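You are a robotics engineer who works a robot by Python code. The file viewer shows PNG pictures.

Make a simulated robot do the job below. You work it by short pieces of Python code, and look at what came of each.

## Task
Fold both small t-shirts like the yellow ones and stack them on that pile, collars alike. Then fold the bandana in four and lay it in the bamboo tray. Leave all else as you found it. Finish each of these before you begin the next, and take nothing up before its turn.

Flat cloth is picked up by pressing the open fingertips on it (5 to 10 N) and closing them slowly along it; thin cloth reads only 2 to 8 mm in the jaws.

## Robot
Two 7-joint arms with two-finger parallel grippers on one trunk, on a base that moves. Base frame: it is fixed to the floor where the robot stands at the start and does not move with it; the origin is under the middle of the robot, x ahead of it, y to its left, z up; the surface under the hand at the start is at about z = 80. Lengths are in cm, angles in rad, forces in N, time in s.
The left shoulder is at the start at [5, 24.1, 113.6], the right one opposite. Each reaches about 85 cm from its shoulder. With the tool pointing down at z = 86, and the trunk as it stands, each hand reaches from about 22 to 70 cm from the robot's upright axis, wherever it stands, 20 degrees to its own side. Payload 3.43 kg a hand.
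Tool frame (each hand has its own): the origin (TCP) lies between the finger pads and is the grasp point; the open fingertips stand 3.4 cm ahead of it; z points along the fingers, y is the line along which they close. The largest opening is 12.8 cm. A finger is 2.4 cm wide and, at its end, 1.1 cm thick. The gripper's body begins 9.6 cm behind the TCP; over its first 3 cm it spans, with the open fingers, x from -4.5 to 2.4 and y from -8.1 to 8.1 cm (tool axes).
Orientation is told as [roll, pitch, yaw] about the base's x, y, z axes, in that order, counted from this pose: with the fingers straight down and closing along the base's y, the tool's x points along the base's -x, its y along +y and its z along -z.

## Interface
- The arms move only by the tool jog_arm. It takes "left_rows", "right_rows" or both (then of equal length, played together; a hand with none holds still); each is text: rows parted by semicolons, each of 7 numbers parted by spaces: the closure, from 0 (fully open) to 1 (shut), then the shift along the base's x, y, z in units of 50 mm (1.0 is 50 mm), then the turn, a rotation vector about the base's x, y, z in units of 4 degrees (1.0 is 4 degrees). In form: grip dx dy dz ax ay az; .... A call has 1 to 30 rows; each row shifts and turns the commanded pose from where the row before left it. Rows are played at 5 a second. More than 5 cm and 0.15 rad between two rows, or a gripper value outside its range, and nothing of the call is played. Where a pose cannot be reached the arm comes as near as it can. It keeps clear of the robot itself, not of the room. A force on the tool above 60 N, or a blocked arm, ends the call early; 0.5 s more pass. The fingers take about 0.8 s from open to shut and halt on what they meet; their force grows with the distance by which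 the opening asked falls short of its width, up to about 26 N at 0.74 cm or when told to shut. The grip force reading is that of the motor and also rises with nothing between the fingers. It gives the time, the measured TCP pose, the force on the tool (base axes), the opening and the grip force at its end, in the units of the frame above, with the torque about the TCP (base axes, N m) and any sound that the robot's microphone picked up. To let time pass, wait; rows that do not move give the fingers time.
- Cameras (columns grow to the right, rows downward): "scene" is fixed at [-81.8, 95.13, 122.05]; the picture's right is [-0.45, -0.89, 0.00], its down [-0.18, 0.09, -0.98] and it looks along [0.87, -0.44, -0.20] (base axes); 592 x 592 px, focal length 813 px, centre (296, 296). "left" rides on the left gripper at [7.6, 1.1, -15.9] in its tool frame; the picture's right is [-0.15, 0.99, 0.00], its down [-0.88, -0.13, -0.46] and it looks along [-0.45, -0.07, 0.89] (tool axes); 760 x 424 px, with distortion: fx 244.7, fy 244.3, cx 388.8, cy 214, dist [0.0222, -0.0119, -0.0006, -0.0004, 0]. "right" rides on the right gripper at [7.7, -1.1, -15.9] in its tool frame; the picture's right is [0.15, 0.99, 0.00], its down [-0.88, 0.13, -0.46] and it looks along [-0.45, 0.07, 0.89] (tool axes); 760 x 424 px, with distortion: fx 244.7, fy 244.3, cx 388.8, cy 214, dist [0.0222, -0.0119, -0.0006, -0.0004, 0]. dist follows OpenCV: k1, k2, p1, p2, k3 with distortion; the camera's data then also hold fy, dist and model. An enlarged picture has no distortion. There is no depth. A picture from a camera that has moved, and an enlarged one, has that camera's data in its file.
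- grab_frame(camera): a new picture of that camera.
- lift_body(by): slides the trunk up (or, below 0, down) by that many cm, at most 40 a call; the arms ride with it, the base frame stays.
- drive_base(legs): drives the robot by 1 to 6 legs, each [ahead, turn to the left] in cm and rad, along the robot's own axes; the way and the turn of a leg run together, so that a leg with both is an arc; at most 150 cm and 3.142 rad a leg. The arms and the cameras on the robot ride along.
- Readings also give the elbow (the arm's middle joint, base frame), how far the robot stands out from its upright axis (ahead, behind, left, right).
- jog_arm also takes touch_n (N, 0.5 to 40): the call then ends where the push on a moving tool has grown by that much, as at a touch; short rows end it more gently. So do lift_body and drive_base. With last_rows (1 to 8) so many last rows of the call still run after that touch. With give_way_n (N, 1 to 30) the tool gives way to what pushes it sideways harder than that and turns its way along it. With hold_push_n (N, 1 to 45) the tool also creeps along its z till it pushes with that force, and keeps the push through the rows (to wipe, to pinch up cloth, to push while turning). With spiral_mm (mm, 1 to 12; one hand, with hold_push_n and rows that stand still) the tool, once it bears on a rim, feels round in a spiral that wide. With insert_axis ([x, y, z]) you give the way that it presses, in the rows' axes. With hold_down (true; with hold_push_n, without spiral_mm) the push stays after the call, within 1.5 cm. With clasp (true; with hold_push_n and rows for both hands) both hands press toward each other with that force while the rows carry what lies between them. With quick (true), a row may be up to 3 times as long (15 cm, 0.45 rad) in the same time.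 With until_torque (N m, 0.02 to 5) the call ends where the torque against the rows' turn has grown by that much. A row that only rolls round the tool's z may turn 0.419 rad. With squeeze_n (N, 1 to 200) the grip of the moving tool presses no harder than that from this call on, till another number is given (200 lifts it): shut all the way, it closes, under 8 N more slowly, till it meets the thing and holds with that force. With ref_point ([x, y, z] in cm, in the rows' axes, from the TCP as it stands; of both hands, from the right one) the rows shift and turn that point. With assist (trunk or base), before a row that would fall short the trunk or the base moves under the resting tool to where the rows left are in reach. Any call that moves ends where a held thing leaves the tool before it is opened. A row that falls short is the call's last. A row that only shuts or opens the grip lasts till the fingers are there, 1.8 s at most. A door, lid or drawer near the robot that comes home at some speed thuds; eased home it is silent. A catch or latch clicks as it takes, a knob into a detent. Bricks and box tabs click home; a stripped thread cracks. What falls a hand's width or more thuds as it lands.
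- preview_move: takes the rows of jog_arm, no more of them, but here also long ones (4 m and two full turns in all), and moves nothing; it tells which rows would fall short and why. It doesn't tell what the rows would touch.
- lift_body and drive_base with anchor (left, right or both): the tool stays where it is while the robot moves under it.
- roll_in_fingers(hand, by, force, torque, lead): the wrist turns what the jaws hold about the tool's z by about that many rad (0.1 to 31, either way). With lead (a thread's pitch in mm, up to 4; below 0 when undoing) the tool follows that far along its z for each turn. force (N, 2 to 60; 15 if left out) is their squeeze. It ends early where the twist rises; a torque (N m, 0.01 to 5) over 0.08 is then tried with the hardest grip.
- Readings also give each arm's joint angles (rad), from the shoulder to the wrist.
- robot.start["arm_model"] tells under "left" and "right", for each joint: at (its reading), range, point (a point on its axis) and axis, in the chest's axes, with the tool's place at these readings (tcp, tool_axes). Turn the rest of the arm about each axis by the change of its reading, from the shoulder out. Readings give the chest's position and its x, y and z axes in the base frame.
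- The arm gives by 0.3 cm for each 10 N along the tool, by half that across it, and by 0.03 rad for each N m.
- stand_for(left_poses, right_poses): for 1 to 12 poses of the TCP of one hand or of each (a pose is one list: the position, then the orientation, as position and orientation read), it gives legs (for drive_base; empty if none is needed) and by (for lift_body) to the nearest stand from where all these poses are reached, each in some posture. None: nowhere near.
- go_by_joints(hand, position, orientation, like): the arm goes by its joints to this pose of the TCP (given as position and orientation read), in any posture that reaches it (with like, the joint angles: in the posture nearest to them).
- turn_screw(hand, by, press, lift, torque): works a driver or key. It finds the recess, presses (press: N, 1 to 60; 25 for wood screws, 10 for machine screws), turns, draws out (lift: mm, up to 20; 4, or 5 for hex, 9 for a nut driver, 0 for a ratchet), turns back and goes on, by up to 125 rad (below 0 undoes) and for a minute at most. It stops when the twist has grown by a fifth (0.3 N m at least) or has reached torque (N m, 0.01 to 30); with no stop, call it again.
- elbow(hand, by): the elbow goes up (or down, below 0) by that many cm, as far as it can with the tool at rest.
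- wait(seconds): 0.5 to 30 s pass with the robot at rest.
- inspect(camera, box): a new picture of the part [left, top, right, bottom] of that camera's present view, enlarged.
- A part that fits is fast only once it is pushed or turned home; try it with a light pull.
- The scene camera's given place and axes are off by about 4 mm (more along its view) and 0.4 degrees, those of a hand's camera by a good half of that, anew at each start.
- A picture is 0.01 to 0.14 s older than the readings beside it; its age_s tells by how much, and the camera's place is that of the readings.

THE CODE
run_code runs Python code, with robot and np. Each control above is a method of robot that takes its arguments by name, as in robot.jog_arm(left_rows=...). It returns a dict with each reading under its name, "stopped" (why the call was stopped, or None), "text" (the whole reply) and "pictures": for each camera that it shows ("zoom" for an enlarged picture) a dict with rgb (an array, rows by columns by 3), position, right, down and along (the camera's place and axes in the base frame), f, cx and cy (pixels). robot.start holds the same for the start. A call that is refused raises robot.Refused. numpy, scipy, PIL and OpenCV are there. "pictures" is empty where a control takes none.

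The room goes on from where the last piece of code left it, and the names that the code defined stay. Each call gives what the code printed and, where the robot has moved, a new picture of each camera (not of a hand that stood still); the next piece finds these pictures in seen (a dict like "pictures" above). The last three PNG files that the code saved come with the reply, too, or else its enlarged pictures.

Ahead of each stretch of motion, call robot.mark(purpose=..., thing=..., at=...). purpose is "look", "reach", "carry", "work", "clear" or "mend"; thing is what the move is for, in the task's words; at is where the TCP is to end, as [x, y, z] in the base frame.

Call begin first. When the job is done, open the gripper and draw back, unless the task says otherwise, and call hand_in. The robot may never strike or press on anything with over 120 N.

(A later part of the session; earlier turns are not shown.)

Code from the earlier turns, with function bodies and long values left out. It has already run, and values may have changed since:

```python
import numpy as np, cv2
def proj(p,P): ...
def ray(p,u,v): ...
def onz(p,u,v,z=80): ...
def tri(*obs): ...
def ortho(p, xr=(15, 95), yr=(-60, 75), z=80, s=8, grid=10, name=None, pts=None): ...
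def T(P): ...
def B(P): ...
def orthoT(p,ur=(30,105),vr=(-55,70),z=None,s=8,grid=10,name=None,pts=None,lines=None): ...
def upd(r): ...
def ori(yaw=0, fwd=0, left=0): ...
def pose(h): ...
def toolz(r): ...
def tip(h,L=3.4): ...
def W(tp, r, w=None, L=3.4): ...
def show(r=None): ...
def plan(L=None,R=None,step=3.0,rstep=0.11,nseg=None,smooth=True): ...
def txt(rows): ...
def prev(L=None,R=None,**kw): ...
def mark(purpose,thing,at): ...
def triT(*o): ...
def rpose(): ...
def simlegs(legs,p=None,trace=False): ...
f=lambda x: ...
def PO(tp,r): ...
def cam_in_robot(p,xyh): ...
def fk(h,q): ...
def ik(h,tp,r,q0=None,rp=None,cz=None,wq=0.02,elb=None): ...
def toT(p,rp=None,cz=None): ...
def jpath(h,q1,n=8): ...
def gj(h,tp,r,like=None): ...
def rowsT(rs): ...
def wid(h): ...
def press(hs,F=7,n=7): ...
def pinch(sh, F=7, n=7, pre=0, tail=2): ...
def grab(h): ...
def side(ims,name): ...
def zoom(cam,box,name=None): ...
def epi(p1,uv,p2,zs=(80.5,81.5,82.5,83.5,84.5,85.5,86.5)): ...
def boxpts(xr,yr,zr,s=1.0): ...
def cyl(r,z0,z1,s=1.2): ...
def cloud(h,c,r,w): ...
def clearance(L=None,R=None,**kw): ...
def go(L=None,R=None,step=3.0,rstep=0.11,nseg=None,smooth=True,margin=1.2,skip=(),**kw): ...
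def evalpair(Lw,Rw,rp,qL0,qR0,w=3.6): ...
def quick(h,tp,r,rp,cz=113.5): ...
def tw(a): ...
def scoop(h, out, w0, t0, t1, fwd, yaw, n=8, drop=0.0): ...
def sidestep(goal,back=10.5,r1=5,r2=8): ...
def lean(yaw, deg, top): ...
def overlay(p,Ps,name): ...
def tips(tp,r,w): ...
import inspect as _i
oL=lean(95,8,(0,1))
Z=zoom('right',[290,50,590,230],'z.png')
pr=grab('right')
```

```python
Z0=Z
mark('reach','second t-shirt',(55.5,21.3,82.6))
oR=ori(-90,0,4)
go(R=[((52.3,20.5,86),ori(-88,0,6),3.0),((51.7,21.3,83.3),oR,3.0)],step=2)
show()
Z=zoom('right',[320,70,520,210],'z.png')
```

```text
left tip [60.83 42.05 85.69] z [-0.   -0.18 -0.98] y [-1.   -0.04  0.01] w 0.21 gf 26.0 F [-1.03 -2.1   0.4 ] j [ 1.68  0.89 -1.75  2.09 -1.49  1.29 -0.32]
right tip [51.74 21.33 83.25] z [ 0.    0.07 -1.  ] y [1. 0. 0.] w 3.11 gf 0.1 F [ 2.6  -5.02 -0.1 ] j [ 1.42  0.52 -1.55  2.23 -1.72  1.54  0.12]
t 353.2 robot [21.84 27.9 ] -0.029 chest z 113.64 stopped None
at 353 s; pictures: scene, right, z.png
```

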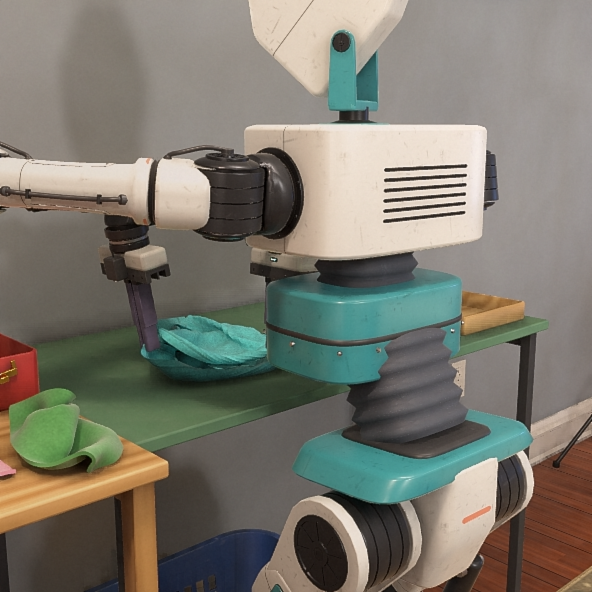

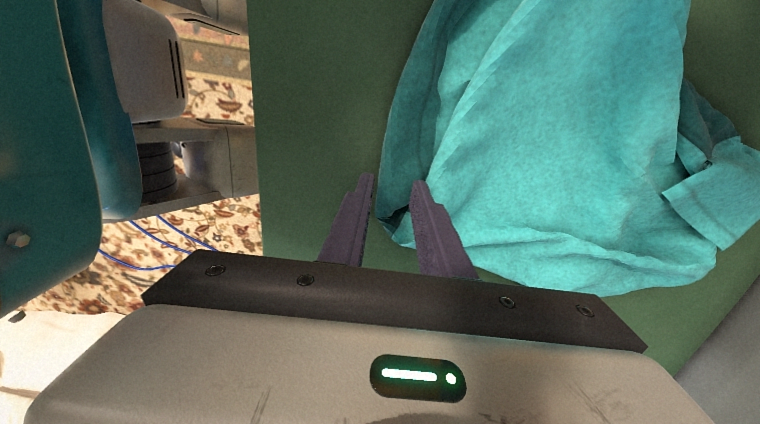

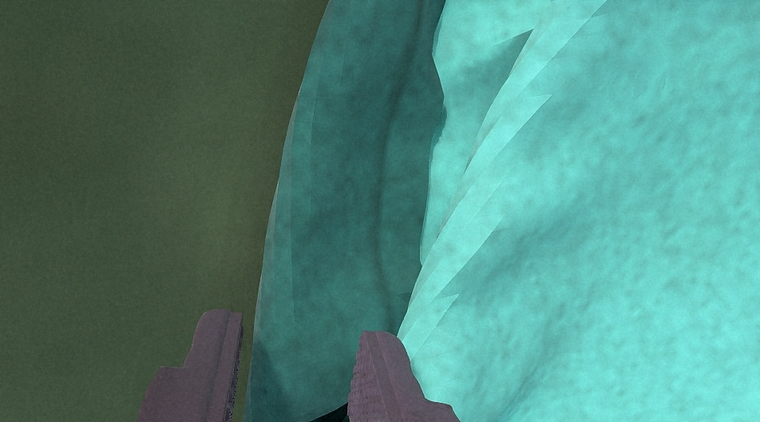

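```python
for a,b in [((337,175),(458,295)),((365,122),(503,217)),((398,48),(553,95)),((337,62),(444,100)),((262,252),(318,418))]:
    print(triT((Z0,*a),(Z,*b)))
```

```text
(array([56.08, 23.94, 83.24]), [0.04, 0.04])
(array([56.57, 26.14, 83.75]), [0.02, 0.02])
(array([57.14, 29.09, 83.38]), [0.01, 0.01])
(array([55.26, 28.76, 79.81]), [0.02, 0.02])
(array([53.29, 20.03, 83.53]), [0.47, 0.47])
at 353 s; pictures: none, as the robot has not moved
```

```python
go(R=[((52.3,21.3,82.3),oR,3.0),((56.0,21.3,82.3),oR,3.0)],step=1.3)
show()
Z2=zoom('right',[320,90,520,250],'z.png')
```

```text
left tip [60.84 42.07 85.69] z [-0.   -0.18 -0.98] y [-1.   -0.04  0.01] w 0.21 gf 26.0 F [-0.93 -2.13  0.5 ] j [ 1.68  0.89 -1.75  2.09 -1.49  1.29 -0.32]
right tip [56.02 21.33 82.34] z [ 0.    0.07 -1.  ] y [1. 0. 0.] w 2.92 gf 0.1 F [ 2.01 -5.27  0.5 ] j [ 1.41  0.52 -1.55  2.09 -1.73  1.51 -0.03]
t 354.6 robot [21.84 27.9 ] -0.029 chest z 113.64 stopped None
at 355 s; pictures: scene, right, z.png
```

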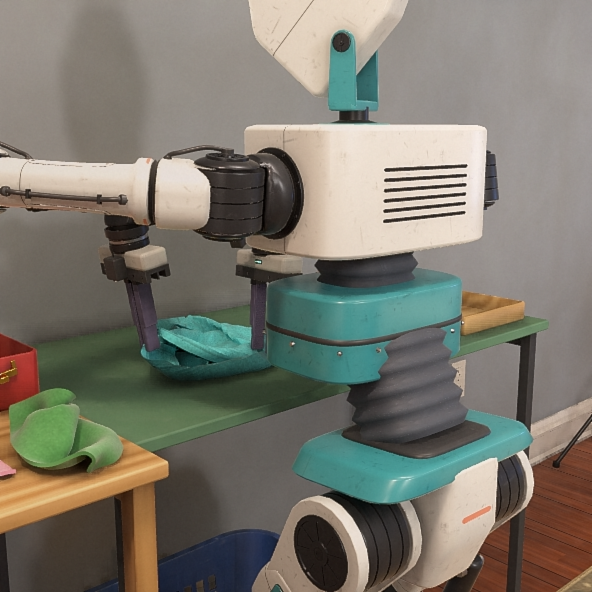

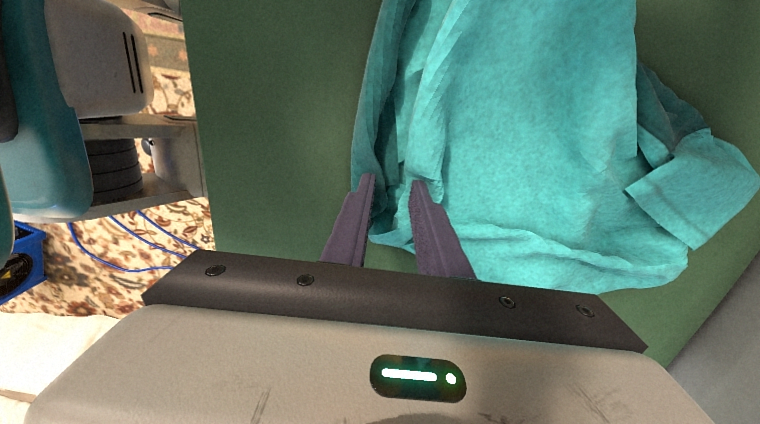

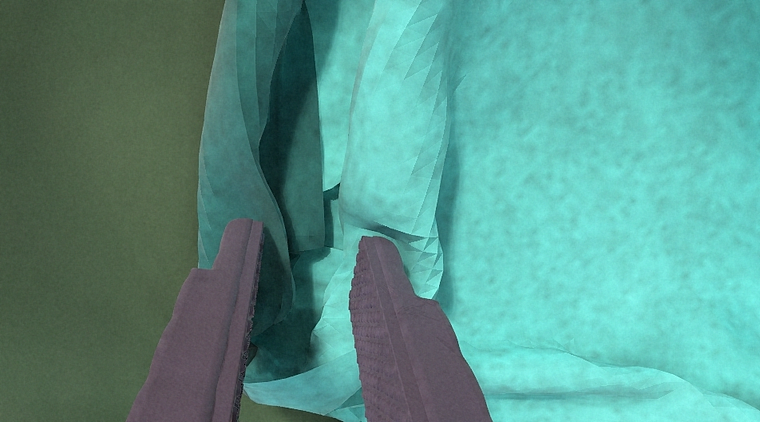

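```python
for z in (80.7,81.2,81.7,82.2):
    print(z,np.round(T(onz(Z2,325,247,z)),2),np.round(T(onz(Z2,294,253,z)),2),np.round(T(onz(Z2,323,192,z)),2))
Z3=zoom('right',[350,130,450,220],'z3.png')
S=zoom('scene',[190,310,280,400],'s.png')
```

```text
80.7 [56.89 21.6  80.7 ] [55.86 21.24 80.7 ] [56.51 23.46 80.7 ]
81.2 [56.84 21.74 81.2 ] [55.83 21.38 81.2 ] [56.47 23.55 81.2 ]
81.7 [56.79 21.88 81.7 ] [55.81 21.53 81.7 ] [56.43 23.65 81.7 ]
82.2 [56.74 22.01 82.2 ] [55.78 21.67 82.2 ] [56.39 23.74 82.2 ]
at 355 s; pictures: z3.png, s.png
```

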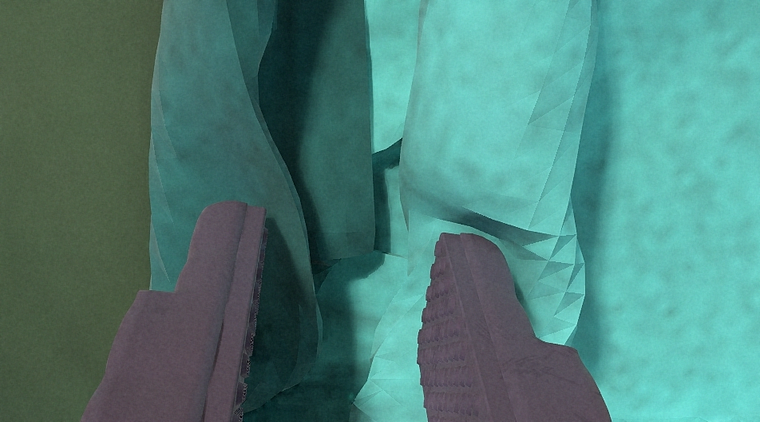

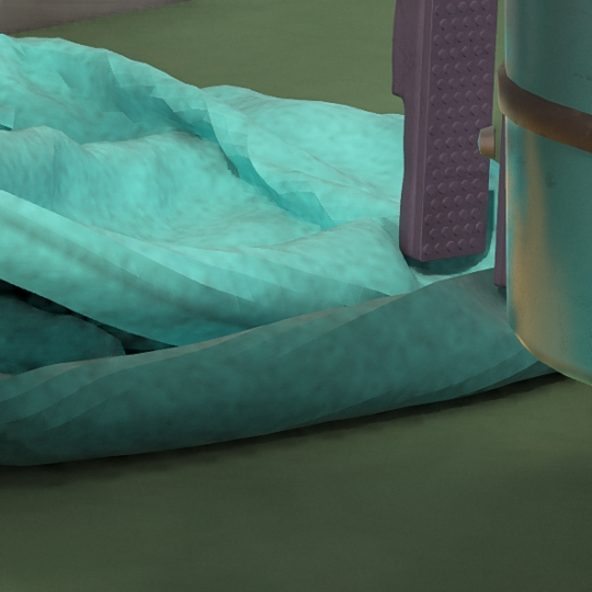

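```python
oR=ori(-90,-8,4)
go(R=[((56.2,21.5,81.25),oR,2.8)],step=0.7)
show()
pinch({'right':(0.0,0)},F=None,n=6)
show()
mark('work','second t-shirt',(51.5,17,86))
go(R=[((55.5,21,84),ori(-90,-4,4)),((51.5,17.5,86),ori(-90,0,4))],step=1.8)
show()
Z=zoom('right',[300,40,560,230],'z.png')
```

```text
left tip [60.82 42.06 85.7 ] z [-0.   -0.18 -0.98] y [-1.   -0.04  0.01] w 0.21 gf 25.8 F [-0.62 -2.84  0.4 ] j [ 1.68  0.89 -1.75  2.09 -1.49  1.29 -0.32]
right tip [56.13 21.53 81.32] z [-0.14  0.07 -0.99] y [ 0.99  0.   -0.14] w 2.81 gf 0.0 F [ 1.45 -4.69  0.8 ] j [ 1.38  0.49 -1.54  1.94 -1.6   1.52 -0.15]
t 356.0 robot [21.84 27.9 ] -0.029 chest z 113.64 stopped None
left tip [60.83 42.07 85.7 ] z [-0.   -0.18 -0.98] y [-1.   -0.04  0.01] w 0.21 gf 25.9 F [-0.7  -3.13  0.4 ] j [ 1.68  0.89 -1.75  2.09 -1.49  1.29 -0.32]
right tip [56.12 21.52 81.28] z [-0.14  0.07 -0.99] y [ 0.99  0.   -0.14] w 0.21 gf 25.8 F [ 2.46 -3.73  0.8 ] j [ 1.38  0.49 -1.54  1.94 -1.6   1.52 -0.15]
t 359.5 robot [21.84 27.9 ] -0.029 chest z 113.64 stopped None
left tip [60.84 42.07 85.69] z [-0.   -0.18 -0.98] y [-1.   -0.04  0.01] w 0.21 gf 26.1 F [-0.77 -3.    0.2 ] j [ 1.68  0.89 -1.75  2.09 -1.49  1.29 -0.32]
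right tip [51.52 17.46 85.97] z [-0.    0.07 -1.  ] y [ 1. -0. -0.] w 0.21 gf 25.5 F [ 2.44 -3.42 -2.1 ] j [ 1.46  0.66 -1.49  2.31 -1.63  1.57  0.05]
t 361.2 robot [21.84 27.9 ] -0.029 chest z 113.64 stopped None
at 361 s; pictures: scene, right, z.png
```

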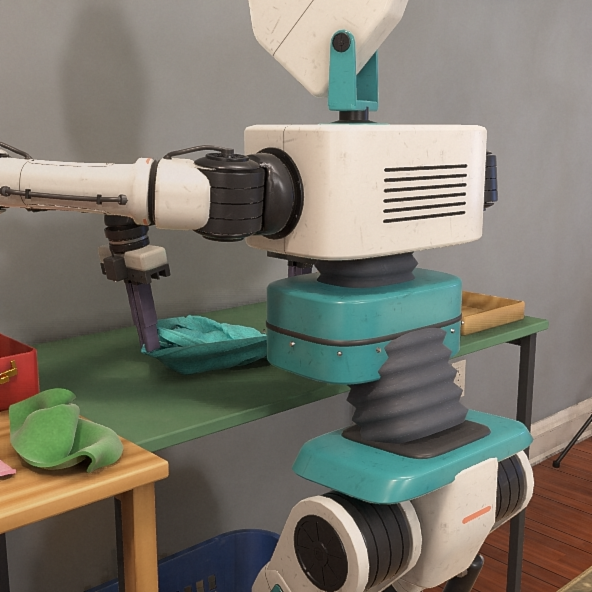

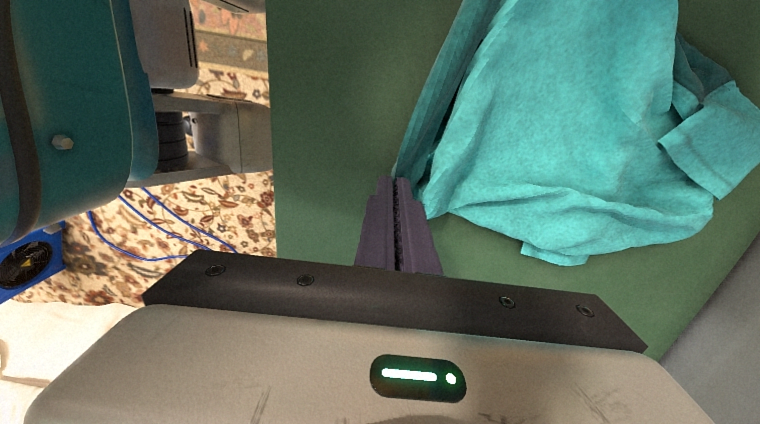

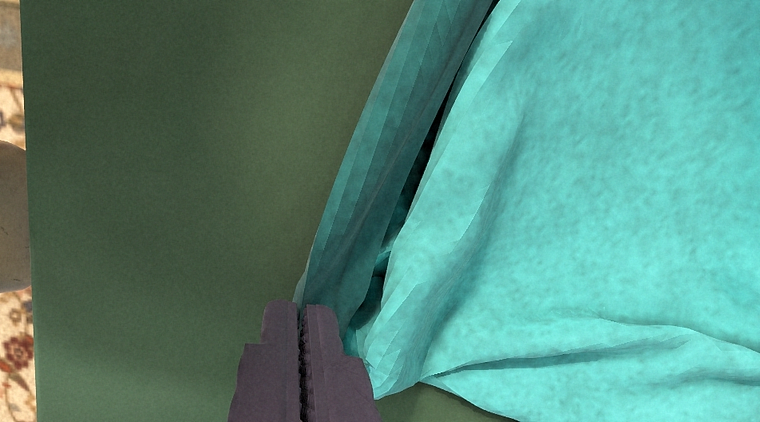

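```python
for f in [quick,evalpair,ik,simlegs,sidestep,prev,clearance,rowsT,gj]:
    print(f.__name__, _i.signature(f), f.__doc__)
print(quick('right',(80,54,126),ori(10,35,35),rpose()) )
print(rpose())
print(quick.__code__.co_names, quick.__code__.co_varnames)
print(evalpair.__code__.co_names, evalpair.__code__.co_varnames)
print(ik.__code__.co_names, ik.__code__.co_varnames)
print([ (j['range']) for j in robot.start['arm_model']['right']['joints']] if 'joints' in robot.start['arm_model']['right'] else robot.start['arm_model']['right'].keys())
```

```text
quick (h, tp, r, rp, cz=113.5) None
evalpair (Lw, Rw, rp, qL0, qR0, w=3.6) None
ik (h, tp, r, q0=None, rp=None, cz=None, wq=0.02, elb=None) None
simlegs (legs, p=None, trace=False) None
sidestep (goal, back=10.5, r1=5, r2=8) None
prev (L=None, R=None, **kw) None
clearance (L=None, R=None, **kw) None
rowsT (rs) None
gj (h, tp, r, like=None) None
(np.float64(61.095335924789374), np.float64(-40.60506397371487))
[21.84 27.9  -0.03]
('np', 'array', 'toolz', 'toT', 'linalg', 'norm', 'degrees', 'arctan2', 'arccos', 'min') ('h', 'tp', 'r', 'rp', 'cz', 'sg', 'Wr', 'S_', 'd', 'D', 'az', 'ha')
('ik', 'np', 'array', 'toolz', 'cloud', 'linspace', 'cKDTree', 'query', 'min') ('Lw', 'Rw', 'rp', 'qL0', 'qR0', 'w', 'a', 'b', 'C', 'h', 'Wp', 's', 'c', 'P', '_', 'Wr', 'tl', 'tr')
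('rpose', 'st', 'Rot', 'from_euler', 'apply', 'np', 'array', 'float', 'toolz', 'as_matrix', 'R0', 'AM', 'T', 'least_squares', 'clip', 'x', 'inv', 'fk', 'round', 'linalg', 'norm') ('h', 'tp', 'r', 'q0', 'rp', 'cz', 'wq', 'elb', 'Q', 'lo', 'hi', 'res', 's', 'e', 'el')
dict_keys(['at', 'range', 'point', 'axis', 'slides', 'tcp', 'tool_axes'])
at 361 s; pictures: none, as the robot has not moved
```

```python
print(np.round(robot.start['arm_model']['right']['range'],2))
for rp in ([21.84,27.9,-0.03],[20.5,27,0.31]):
  for cz in (113.5,123):
    print('rp',rp,'cz',cz)
    for tp,o in [((80,54,126),ori(10,35,35)),((80,54,126),ori(10,45,45)),((80,45,117),ori(10,30,25)),((80,33,104),ori(0,22,10)),((80,13,82),ori(0,12,0))]:
        print(' R',tp,np.round(quick('right',tp,o,np.array(rp),cz),0), ik('right',tp,o,rp=np.array(rp),cz=cz))
    for tp,o in [((53,54,126),ori(185,25,0)),((53,45,117),ori(185,20,-10)),((53,33,104),ori(180,10,-15)),((53,13,82),ori(180,0,-20))]:
        print(' L',tp,np.round(quick('left',tp,o,np.array(rp),cz),0), ik('left',tp,o,rp=np.array(rp),cz=cz))
```

```text
[[-1.15  2.97]
 [-0.4   2.57]
 [-2.57  2.57]
 [ 0.03  2.51]
 [-2.86  2.86]
 [-2.01  2.01]
 [-3.    3.  ]]
rp [21.84, 27.9, -0.03] cz 113.5
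 R (80, 54, 126) [ 61. -41.] (array([ 2.23, -0.38, -1.57,  0.54, -1.2 ,  1.07, -2.3 ]), 0.88, array([ 48.67,  16.37, 130.66]))
 R (80, 54, 126) [ 55. -18.] (array([ 2.04, -0.19, -1.35,  1.01, -1.79,  0.93, -1.94]), 0.0, array([ 53.  ,  10.52, 127.45]))
 R (80, 45, 117) [ 56. -16.] (array([ 1.98, -0.16, -1.3 ,  0.91, -1.64,  1.34, -2.19]), 0.0, array([ 53.85,   9.79, 126.07]))
 R (80, 33, 104) [53. -0.] (array([ 1.82,  0.06, -1.43,  1.2 , -1.67,  1.48, -2.02]), 0.0, array([ 56.16,   2.71, 121.33]))
 R (80, 13, 82) [49. 23.] (array([ 1.52,  0.46, -1.66,  1.39, -1.77,  1.33, -2.21]), 0.0, array([ 54.36,  -9.17, 111.87]))
 L (53, 54, 126) [40. 60.] (array([ 2.89,  0.97, -1.71,  1.86, -0.9 ,  1.99,  1.11]), 0.0, array([ 33.27,  76.19, 131.95]))
 L (53, 45, 117) [33. 51.] (array([ 2.59,  0.99, -1.53,  2.14, -0.88,  1.7 ,  1.41]), 0.0, array([ 38.07,  76.34, 129.47]))
 L (53, 33, 104) [29. 34.] (array([ 2.31,  0.71, -1.66,  2.29, -1.07,  1.25,  1.6 ]), 0.0, array([ 46.58,  69.97, 130.09]))
 L (53, 13, 82) [40.  2.] (array([ 1.36,  0.1 , -1.58,  1.87, -1.87,  1.26,  1.81]), 0.0, array([ 57.91,  51.9 , 106.85]))
rp [21.84, 27.9, -0.03] cz 123
 R (80, 54, 126) [ 57. -23.] (array([ 1.94, -0.29, -1.35,  0.87, -1.71,  1.09, -2.08]), 0.0, array([ 53.37,  13.65, 134.04]))
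 R (80, 54, 126) [ 52. -12.] (array([ 1.95, -0.11, -1.54,  1.25, -1.96,  0.79, -1.67]), 0.0, array([ 54.7 ,   8.2 , 134.26]))
 R (80, 45, 117) [53. -9.] (array([ 1.83, -0.07, -1.43,  1.17, -1.74,  1.2 , -2.04]), 0.0, array([ 55.88,   6.97, 131.23]))
 R (80, 33, 104) [51.  3.] (array([ 1.69,  0.11, -1.55,  1.32, -1.76,  1.33, -1.93]), 0.0, array([ 56.88,   1.41, 126.66]))
 R (80, 13, 82) [51. 20.] (array([ 1.39,  0.41, -1.77,  1.28, -1.83,  1.14, -2.2 ]), 0.0, array([ 54.5 ,  -7.67, 117.45]))
 L (53, 54, 126) [31. 70.] (array([ 2.57,  1.16, -1.45,  2.21, -0.99,  1.93,  1.29]), 0.0, array([ 35.94,  79.22, 135.09]))
 L (53, 45, 117) [25. 60.] (array([ 2.38,  1.11, -1.52,  2.43, -1.05,  1.55,  1.51]), 0.0, array([ 39.09,  78.33, 134.46]))
 L (53, 33, 104) [25. 38.] (array([ 1.93,  0.71, -1.62,  2.43, -1.48,  1.26,  1.78]), 0.0, array([ 51.41,  69.81, 131.61]))
 L (53, 13, 82) [42. -1.] (array([ 1.05,  0.1 , -1.59,  1.76, -2.13,  1.25,  1.68]), 0.0, array([ 54.51,  52.27, 107.54]))
rp [20.5, 27, 0.31] cz 113.5
 R (80, 54, 126) [56. -4.] (array([ 2.08,  0.05, -1.34,  0.96, -1.7 ,  1.3 , -2.01]), 0.0, array([ 58.08,  14.19, 129.05]))
 R (80, 54, 126) [50.  7.] (array([ 2.05,  0.24, -1.45,  1.36, -1.91,  1.06, -1.7 ]), 0.0, array([ 59.94,   8.7 , 127.94]))
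 R (80, 45, 117) [51. 12.] (array([ 1.97,  0.29, -1.36,  1.31, -1.7 ,  1.44, -1.95]), 0.0, array([ 61.15,   7.29, 125.66]))
 R (80, 33, 104) [46. 27.] (array([ 1.82,  0.53, -1.44,  1.55, -1.7 ,  1.57, -1.81]), 0.0, array([ 62.44,   0.45, 120.52]))
 R (80, 13, 82) [43. 53.] (array([ 1.51,  0.98, -1.65,  1.73, -1.81,  1.35, -2.05]), 0.0, array([ 58.18, -12.05, 112.19]))
 L (53, 54, 126) [44. 32.] (array([ 2.55,  0.71, -1.53,  1.67, -1.02,  1.8 ,  0.88]), 0.0, array([ 25.36,  73.41, 134.22]))
 L (53, 45, 117) [39. 29.] (array([ 2.42,  0.68, -1.55,  1.91, -0.95,  1.51,  1.11]), 0.0, array([ 28.32,  73.62, 132.65]))
 L (53, 33, 104) [36. 15.] (array([ 2.19,  0.38, -1.62,  2.  , -1.07,  1.21,  1.29]), 0.0, array([ 37.9 ,  68.14, 130.48]))
 L (53, 13, 82) [ 46. -16.] (array([ 1.46, -0.23, -1.68,  1.56, -1.65,  1.14,  1.49]), 0.0, array([ 48.78,  51.89, 110.06]))
rp [20.5, 27, 0.31] cz 123
 R (80, 54, 126) [51.  5.] (array([ 1.94,  0.17, -1.44,  1.27, -1.82,  1.18, -1.81]), 0.0, array([ 60.92,  11.16, 134.52]))
 R (80, 54, 126) [46. 13.] (array([ 1.97,  0.3 , -1.61,  1.57, -2.1 ,  0.94, -1.46]), 0.0, array([ 61.36,   7.04, 134.68]))
 R (80, 45, 117) [47. 18.] (array([ 1.85,  0.38, -1.47,  1.51, -1.81,  1.3 , -1.81]), 0.0, array([ 62.57,   5.13, 131.23]))
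 R (80, 33, 104) [44. 30.] (array([ 1.7 ,  0.58, -1.57,  1.66, -1.81,  1.4 , -1.72]), 0.0, array([ 62.84,  -0.72, 126.49]))
 R (80, 13, 82) [45. 51.] (array([ 1.4 ,  0.91, -1.8 ,  1.62, -1.9 ,  1.12, -2.  ]), 0.0, array([ 58.93, -10.49, 119.07]))
 L (53, 54, 126) [36. 42.] (array([ 2.41,  0.84, -1.54,  2.  , -1.12,  1.64,  1.01]), 0.0, array([ 25.29,  76.76, 139.49]))
 L (53, 45, 117) [32. 36.] (array([ 2.25,  0.75, -1.58,  2.16, -1.15,  1.35,  1.24]), 0.0, array([ 29.8 ,  75.91, 138.08]))
 L (53, 33, 104) [33. 19.] (array([ 1.89,  0.38, -1.63,  2.12, -1.42,  1.18,  1.45]), 0.0, array([ 41.73,  69.18, 132.2 ]))
 L (53, 13, 82) [ 48. -20.] (array([ 1.16, -0.22, -1.72,  1.45, -1.9 ,  1.13,  1.4 ]), 0.0, array([ 46.54,  51.39, 110.93]))
at 361 s; pictures: none, as the robot has not moved
```

```python
from scipy.interpolate import PchipInterpolator as PC
def pairpath(keys,n):
    # keys: rows of (s, cu,cv,z, ang, gap, Lyaw,Lf,Ll, Ryaw,Rf,Rl)
    K=np.array(keys,float); f=PC(K[:,0],K[:,1:],axis=0)
    Ls,Rs=[],[]
    for s in np.linspace(K[0,0],K[-1,0],n+1)[1:]:
        cu,cv,z,a,g,ly,lf,ll,ry,rf,rl=f(s)
        d=np.array([np.cos(np.radians(a)),np.sin(np.radians(a))])*g/2
        Ls.append(((cu-d[0],cv-d[1],z),ori(ly,lf,ll)))
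        Rs.append(((cu+d[0],cv+d[1],z),ori(ry,rf,rl)))
    return Ls,Rs
keys=[(0,56.2,29.8,85.8,-110.7,26.3, 92,0,-10, -90,0,4),
      (1,62,31,100,-92,25.8, 105,12,-8, -75,12,8),
      (2,66,37,115,-62,25.5, 130,22,-5, -45,30,20),
      (3,66.5,46,127,-28,25.5, 165,28,0, -15,42,35),
      (4,66.5,53.5,130,0,25.8, 185,30,0, 10,46,45)]
Ls,Rs=pairpath(keys,14)
mark('work','second t-shirt',Rs[-1][0])
go(L=Ls,R=Rs,step=2.7,rstep=0.12,smooth=False)
show()
S=zoom('scene',[0,110,300,410],'s.png')
```

```text
left tip [ 53.61  53.51 130.  ] z [ 0.5  -0.   -0.87] y [ 0.07 -1.    0.04] w 0.21 gf 26.0 F [-0.03 -4.05 -1.7 ] j [ 2.87  0.91 -1.63  1.76 -0.96  2.02  1.08]
right tip [ 79.38  53.54 130.05] z [ 0.64  0.63 -0.43] y [-0.4   0.76  0.51] w 0.21 gf 26.0 F [-0.53 -1.1  -3.3 ] j [ 2.04 -0.22 -1.19  0.93 -1.86  1.04 -2.02]
t 369.4 robot [21.84 27.9 ] -0.029 chest z 113.51 stopped None
at 370 s; pictures: scene, right, left, s.png
```

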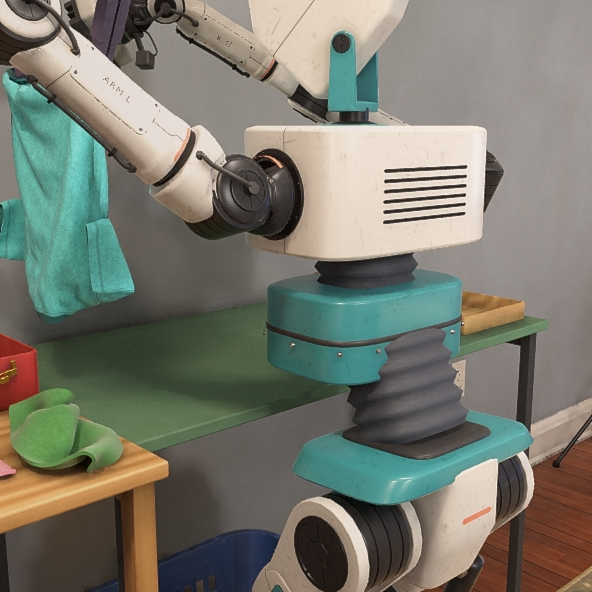

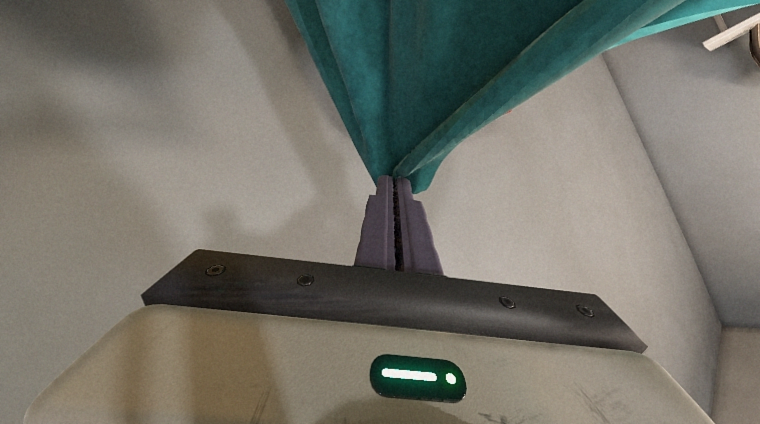

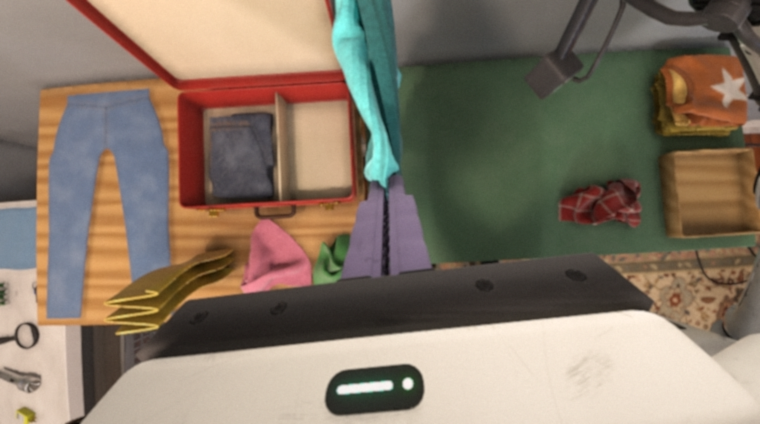

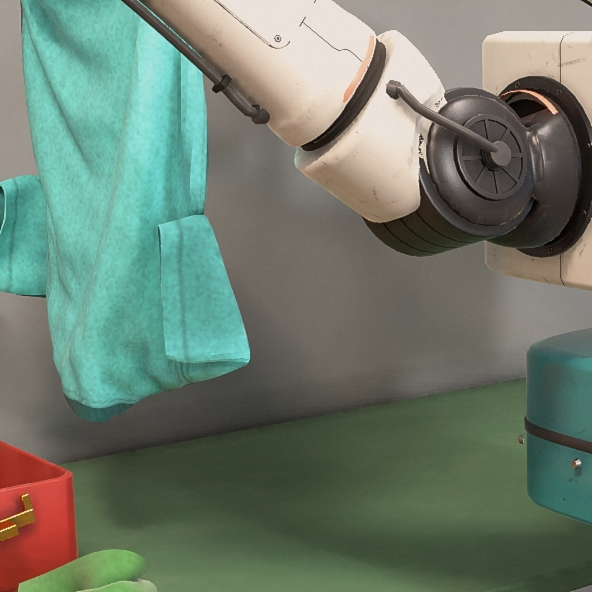

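```python
S=zoom('scene',[0,180,150,330],'s.png')
S0=zoom('scene',[0,30,170,200],'s0.png')
def onv(p,x,y,v):
    a=T(onz(p,x,y,50.0)); c=T(np.array(p['position']))
    d=a-c
    # direct ray
    r=np.array(p['along'])+np.array(p['right'])*(x-p['cx'])/p['f']+np.array(p['down'])*(y-p['cy'])/p['f']
    d=T(np.array(p['position'])+r)-c
    return np.round(c+d*(v-c[1])/d[1],1)
ps=seen['scene']
for nm,xy in [('bottom',(50,322)),('bl',(30,305)),('near sh',(133,290)),('near ua',(107,219)),('near cuff',(88,223)),('near cuff2',(92,292)),('far side',(22,200)),('far ua',(22,259)),('top far',(5,75)),('near side',(108,160))]:
    print(nm,[onv(ps,*xy,v) for v in (50,53.5,57)])
Lz=zoom('left',[300,0,460,200],'l.png')
```

```text
bottom [array([81. , 50. , 88.3]), array([73.8, 53.5, 90.1]), array([66.5, 57. , 92. ])]
bl [array([88.7, 50. , 90.2]), array([81. , 53.5, 91.9]), array([73.3, 57. , 93.7])]
near sh [array([52.8, 50. , 98.2]), array([47.1, 53.5, 99.5]), array([ 41.4,  57. , 100.8])]
near ua [array([ 59.5,  50. , 108.4]), array([ 53.4,  53.5, 109.1]), array([ 47.3,  57. , 109.9])]
near cuff [array([ 65.5,  50. , 107.3]), array([ 59.1,  53.5, 108.1]), array([ 52.7,  57. , 108.9])]
near cuff2 [array([65.3, 50. , 96.1]), array([58.9, 53.5, 97.5]), array([52.5, 57. , 98.9])]
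far side [array([ 89.1,  50. , 109.5]), array([ 81.4,  53.5, 110.2]), array([ 73.7,  57. , 110.8])]
far ua [array([90.8, 50. , 98.5]), array([83. , 53.5, 99.8]), array([ 75.2,  57. , 101.1])]
top far [array([ 92.6,  50. , 131.4]), array([ 84.7,  53.5, 130.9]), array([ 76.8,  57. , 130.4])]
near side [array([ 58.4,  50. , 117.4]), array([ 52.4,  53.5, 117.7]), array([ 46.3,  57. , 117.9])]
at 374 s; pictures: s.png, s0.png, l.png
```

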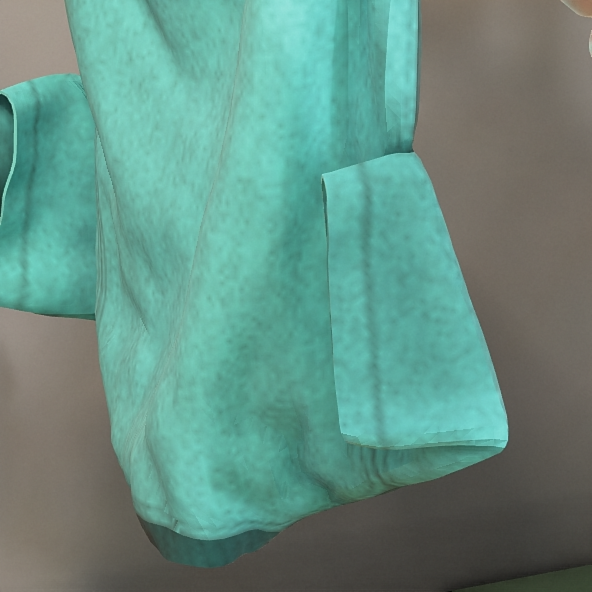

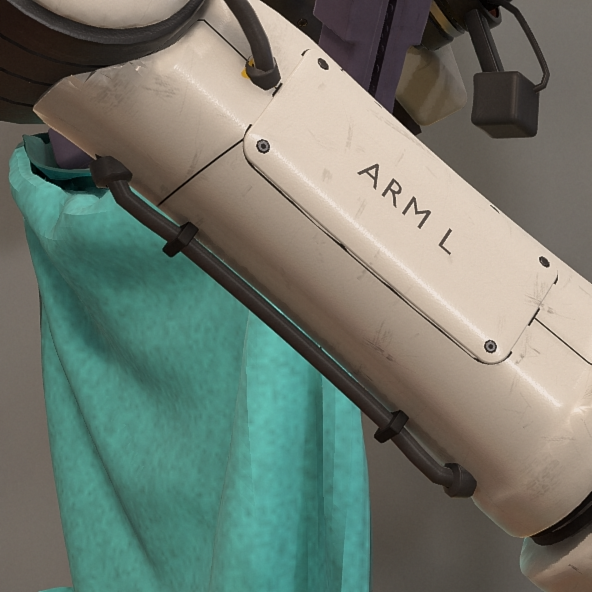

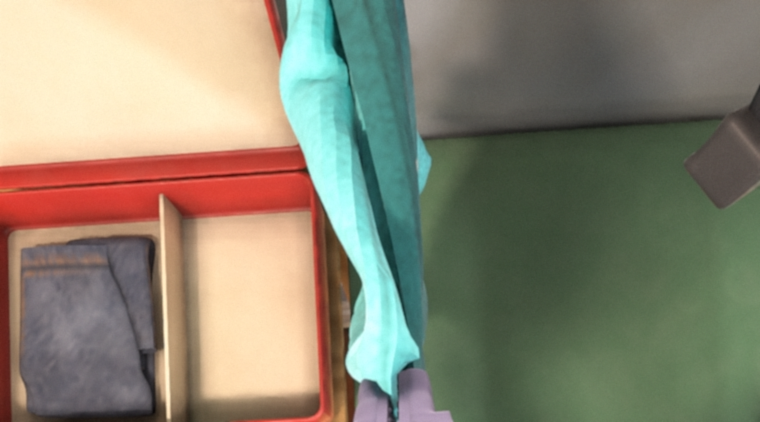

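```python
keys=[(0,66.5,53.5,130,0,25.8, 185,30,0, 10,46,45),
      (0.8,66.5,53.5,123,0,25.9, 185,25,-3, 10,43,43),
      (1.4,66.5,49.5,117.5,0,26, 185,21,-6, 8,36,33),
      (3,66.5,35,103,0,26.1, 182,10,-10, 3,24,16),
      (4.6,66.5,20,88,0,26.2, 180,2,-10, 0,15,6),
      (5.4,66.5,13,82.6,0,26.3, 180,0,-10, 0,12,4)]
Ls,Rs=pairpath(keys,27)
mark('work','second t-shirt',Rs[-1][0])
go(L=Ls,R=Rs,step=2.7,rstep=0.12,smooth=False)
show()
S=zoom('scene',[60,260,280,440],'s.png')
orthoT(seen['left'],(42,96),(5,62),z=81.3,s=13,grid=5,name='o2.png')
orthoT(seen['right'],(42,96),(5,62),z=81.3,s=13,grid=5,name='o1.png');
```

```text
clearance {'hands': (1.2, 27)}
left tip [53.41 13.05 82.61] z [ 0.01 -0.17 -0.99] y [ 0.   -0.99  0.17] w 0.21 gf 25.7 F [-1.03 -2.83 -0.1 ] j [ 1.89 -0.16 -1.98  1.7  -1.32  0.93  1.77]
right tip [79.65 13.   82.62] z [ 0.21  0.07 -0.98] y [-0.01  1.    0.07] w 0.21 gf 25.8 F [-0.88 -0.16 -1.1 ] j [ 1.49  0.52 -1.59  1.42 -1.76  1.31 -2.24]
t 381.8 robot [21.84 27.9 ] -0.029 chest z 113.58 stopped None
at 382 s; pictures: scene, right, left, s.png, o2.png, o1.png
```

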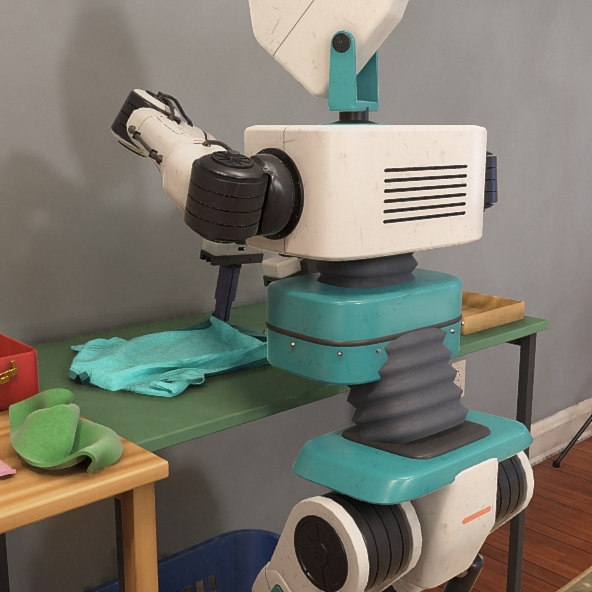

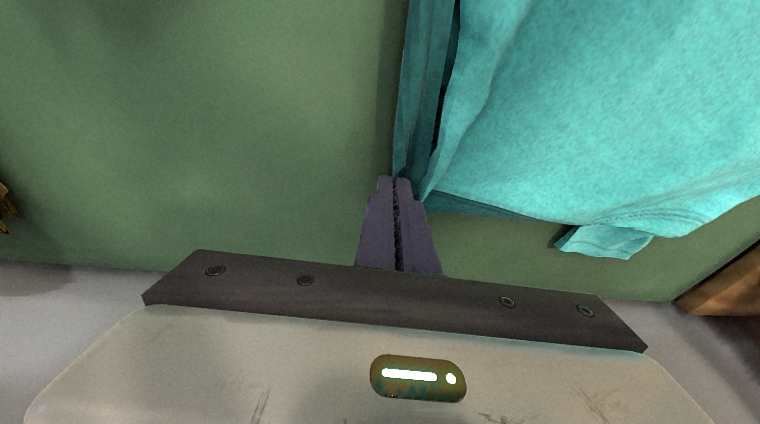

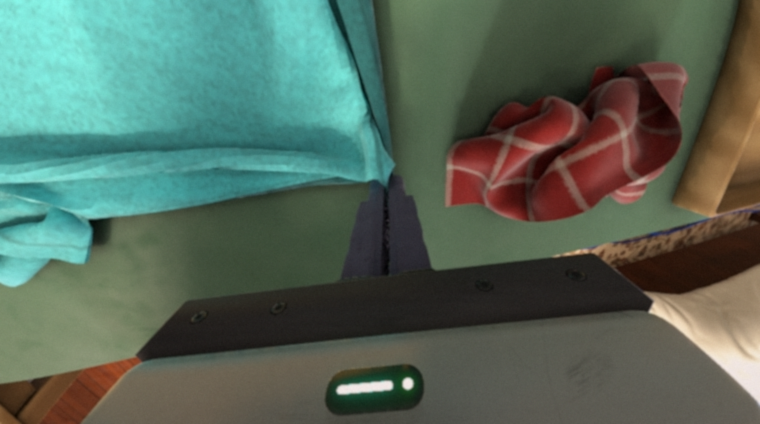

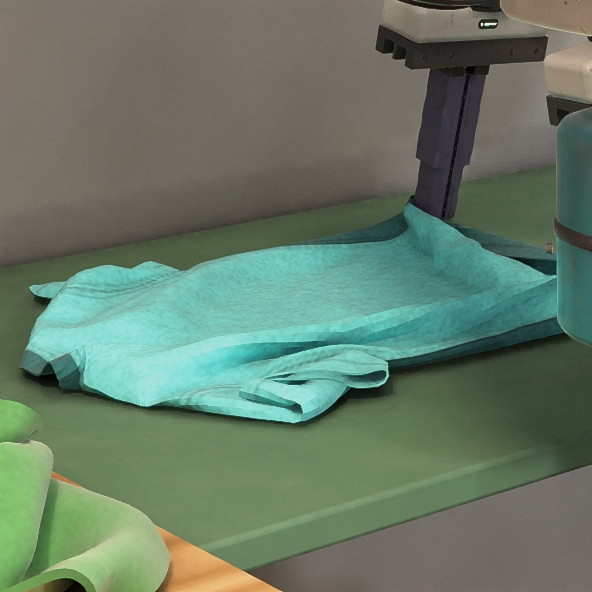

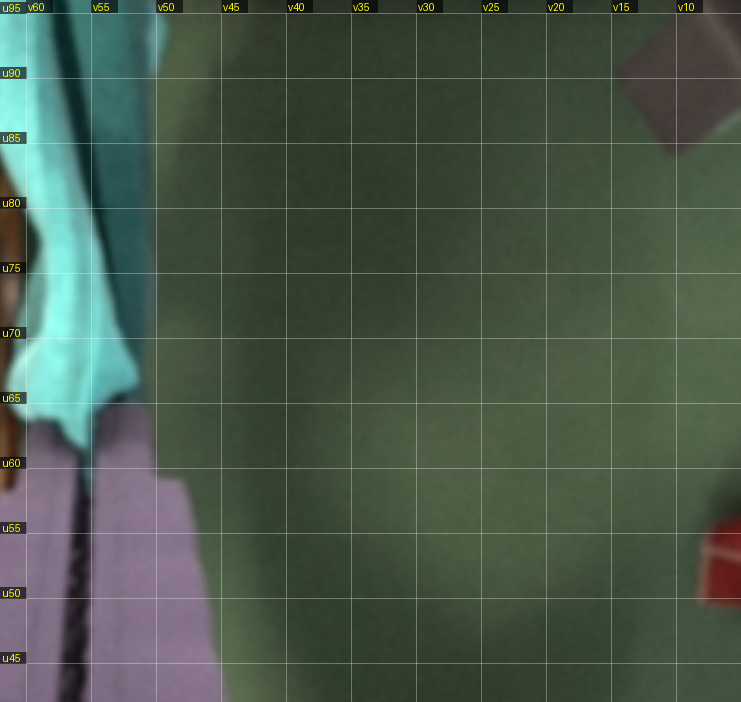

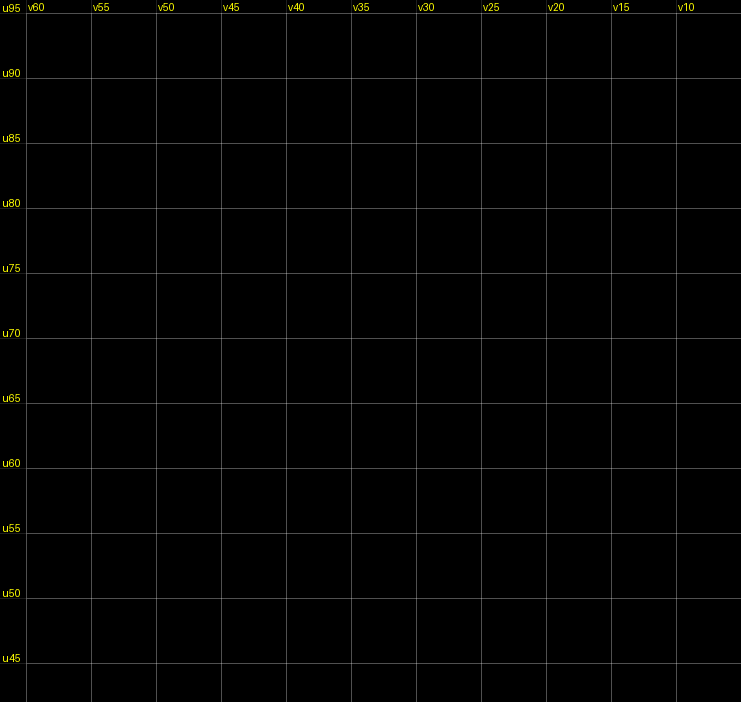

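```python
orthoT(seen['left'],(42,96),(5,62),z=81.3,s=13,grid=5,name='o2.png')
orthoT(seen['right'],(42,96),(5,62),z=81.3,s=13,grid=5,name='o1.png')
orthoT(S,(42,96),(5,62),z=81.3,s=13,grid=5,name='o3.png');
```

```text
at 382 s; pictures: o2.png, o1.png, o3.png
```

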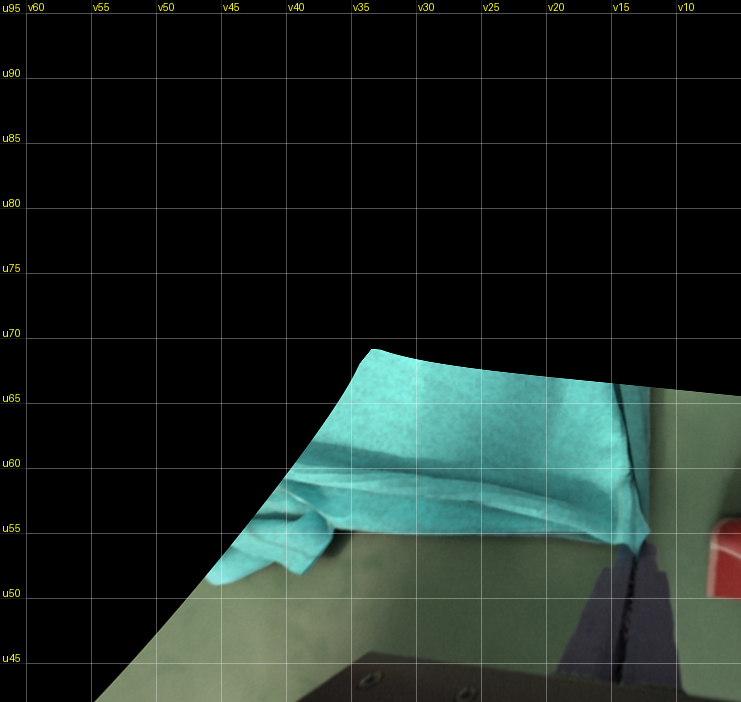

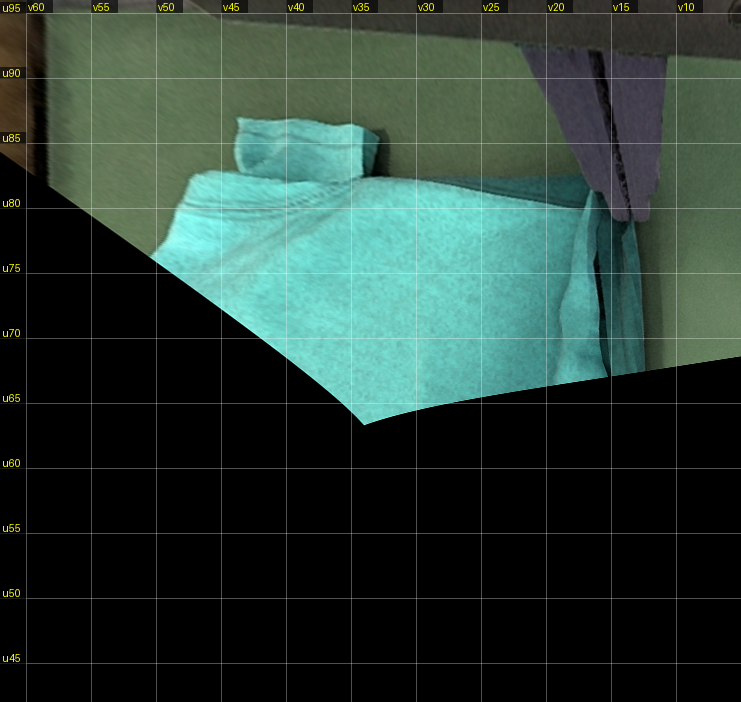

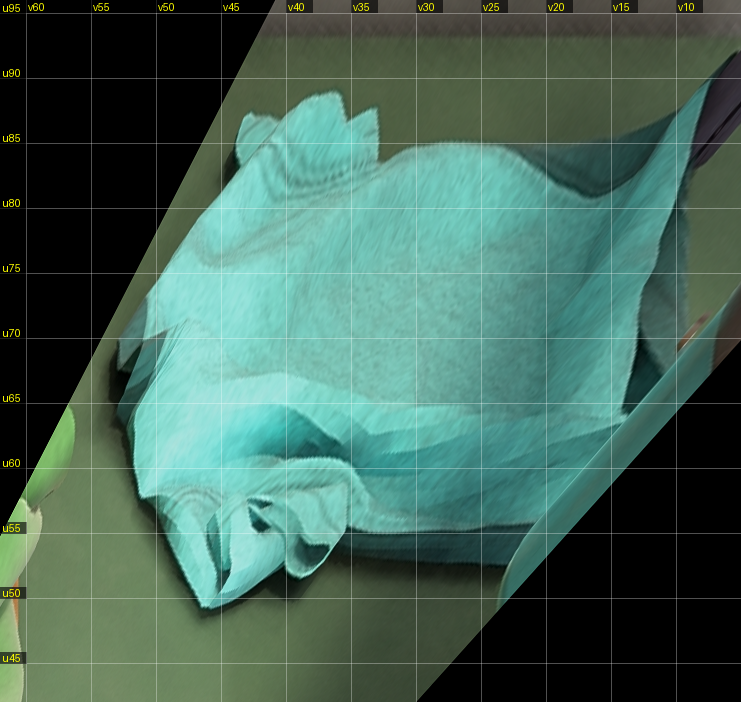

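```python
mark('clear','second t-shirt',(79.8,10.5,82))
go(L=[((53.3,12.7,81.5),ori(180,0,-10)),((53.3,12.0,81.4),ori(180,0,-10),1.8),((53.2,11.4,83.0),ori(180,0,-10),2.0)],
   R=[((79.9,12.6,81.5),ori(0,12,4)),((80.0,11.6,81.2),ori(0,12,4),1.8),((80.1,9.8,82.0),ori(0,12,4),2.0)],step=0.7,margin=0.8,smooth=False)
mark('reach','second t-shirt',(83,37,92))
go(L=[((52.8,13,88),ori(172,0,-8),2.6),((52,26,93),ori(135,0,-4),3),((52,41,92),ori(95,0,0),3)],
   R=[((80.5,11,88),ori(-8,13,4),2.6),((82,23,93),ori(-45,17,8),3),((84,36,92),ori(-85,22,12),3)],step=2.8,rstep=0.14,margin=0.8)
show()
pl=grab('left');pr=grab('right')
S=zoom('scene',[60,260,280,440],'s.png')
orthoT(pl,(42,96),(5,62),z=81.3,s=13,grid=5,name='o2.png')
orthoT(pr,(42,96),(5,62),z=81.3,s=13,grid=5,name='o1.png');
```

```text
clearance {'hands': (1.4, 0)}
clearance {'hands': (2.3, 0)}
left tip [51.99 40.92 91.99] z [ 0.  0. -1.] y [-1.   -0.09  0.  ] w 2.92 gf 0.0 F [-1.07 -2.61 -0.6 ] j [ 2.    0.73 -1.8   2.33 -1.29  1.41  0.09]
right tip [83.99 35.91 91.95] z [ 0.38  0.2  -0.9 ] y [0.92 0.05 0.39] w 3.0 gf 0.0 F [ 2.21 -4.6  -0.3 ] j [ 1.57 -0.03 -1.46  1.04 -1.86  1.29 -0.6 ]
t 387.5 robot [21.84 27.9 ] -0.029 chest z 113.58 stopped None
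at 387 s; pictures: scene, right, left, s.png, o2.png, o1.png
```

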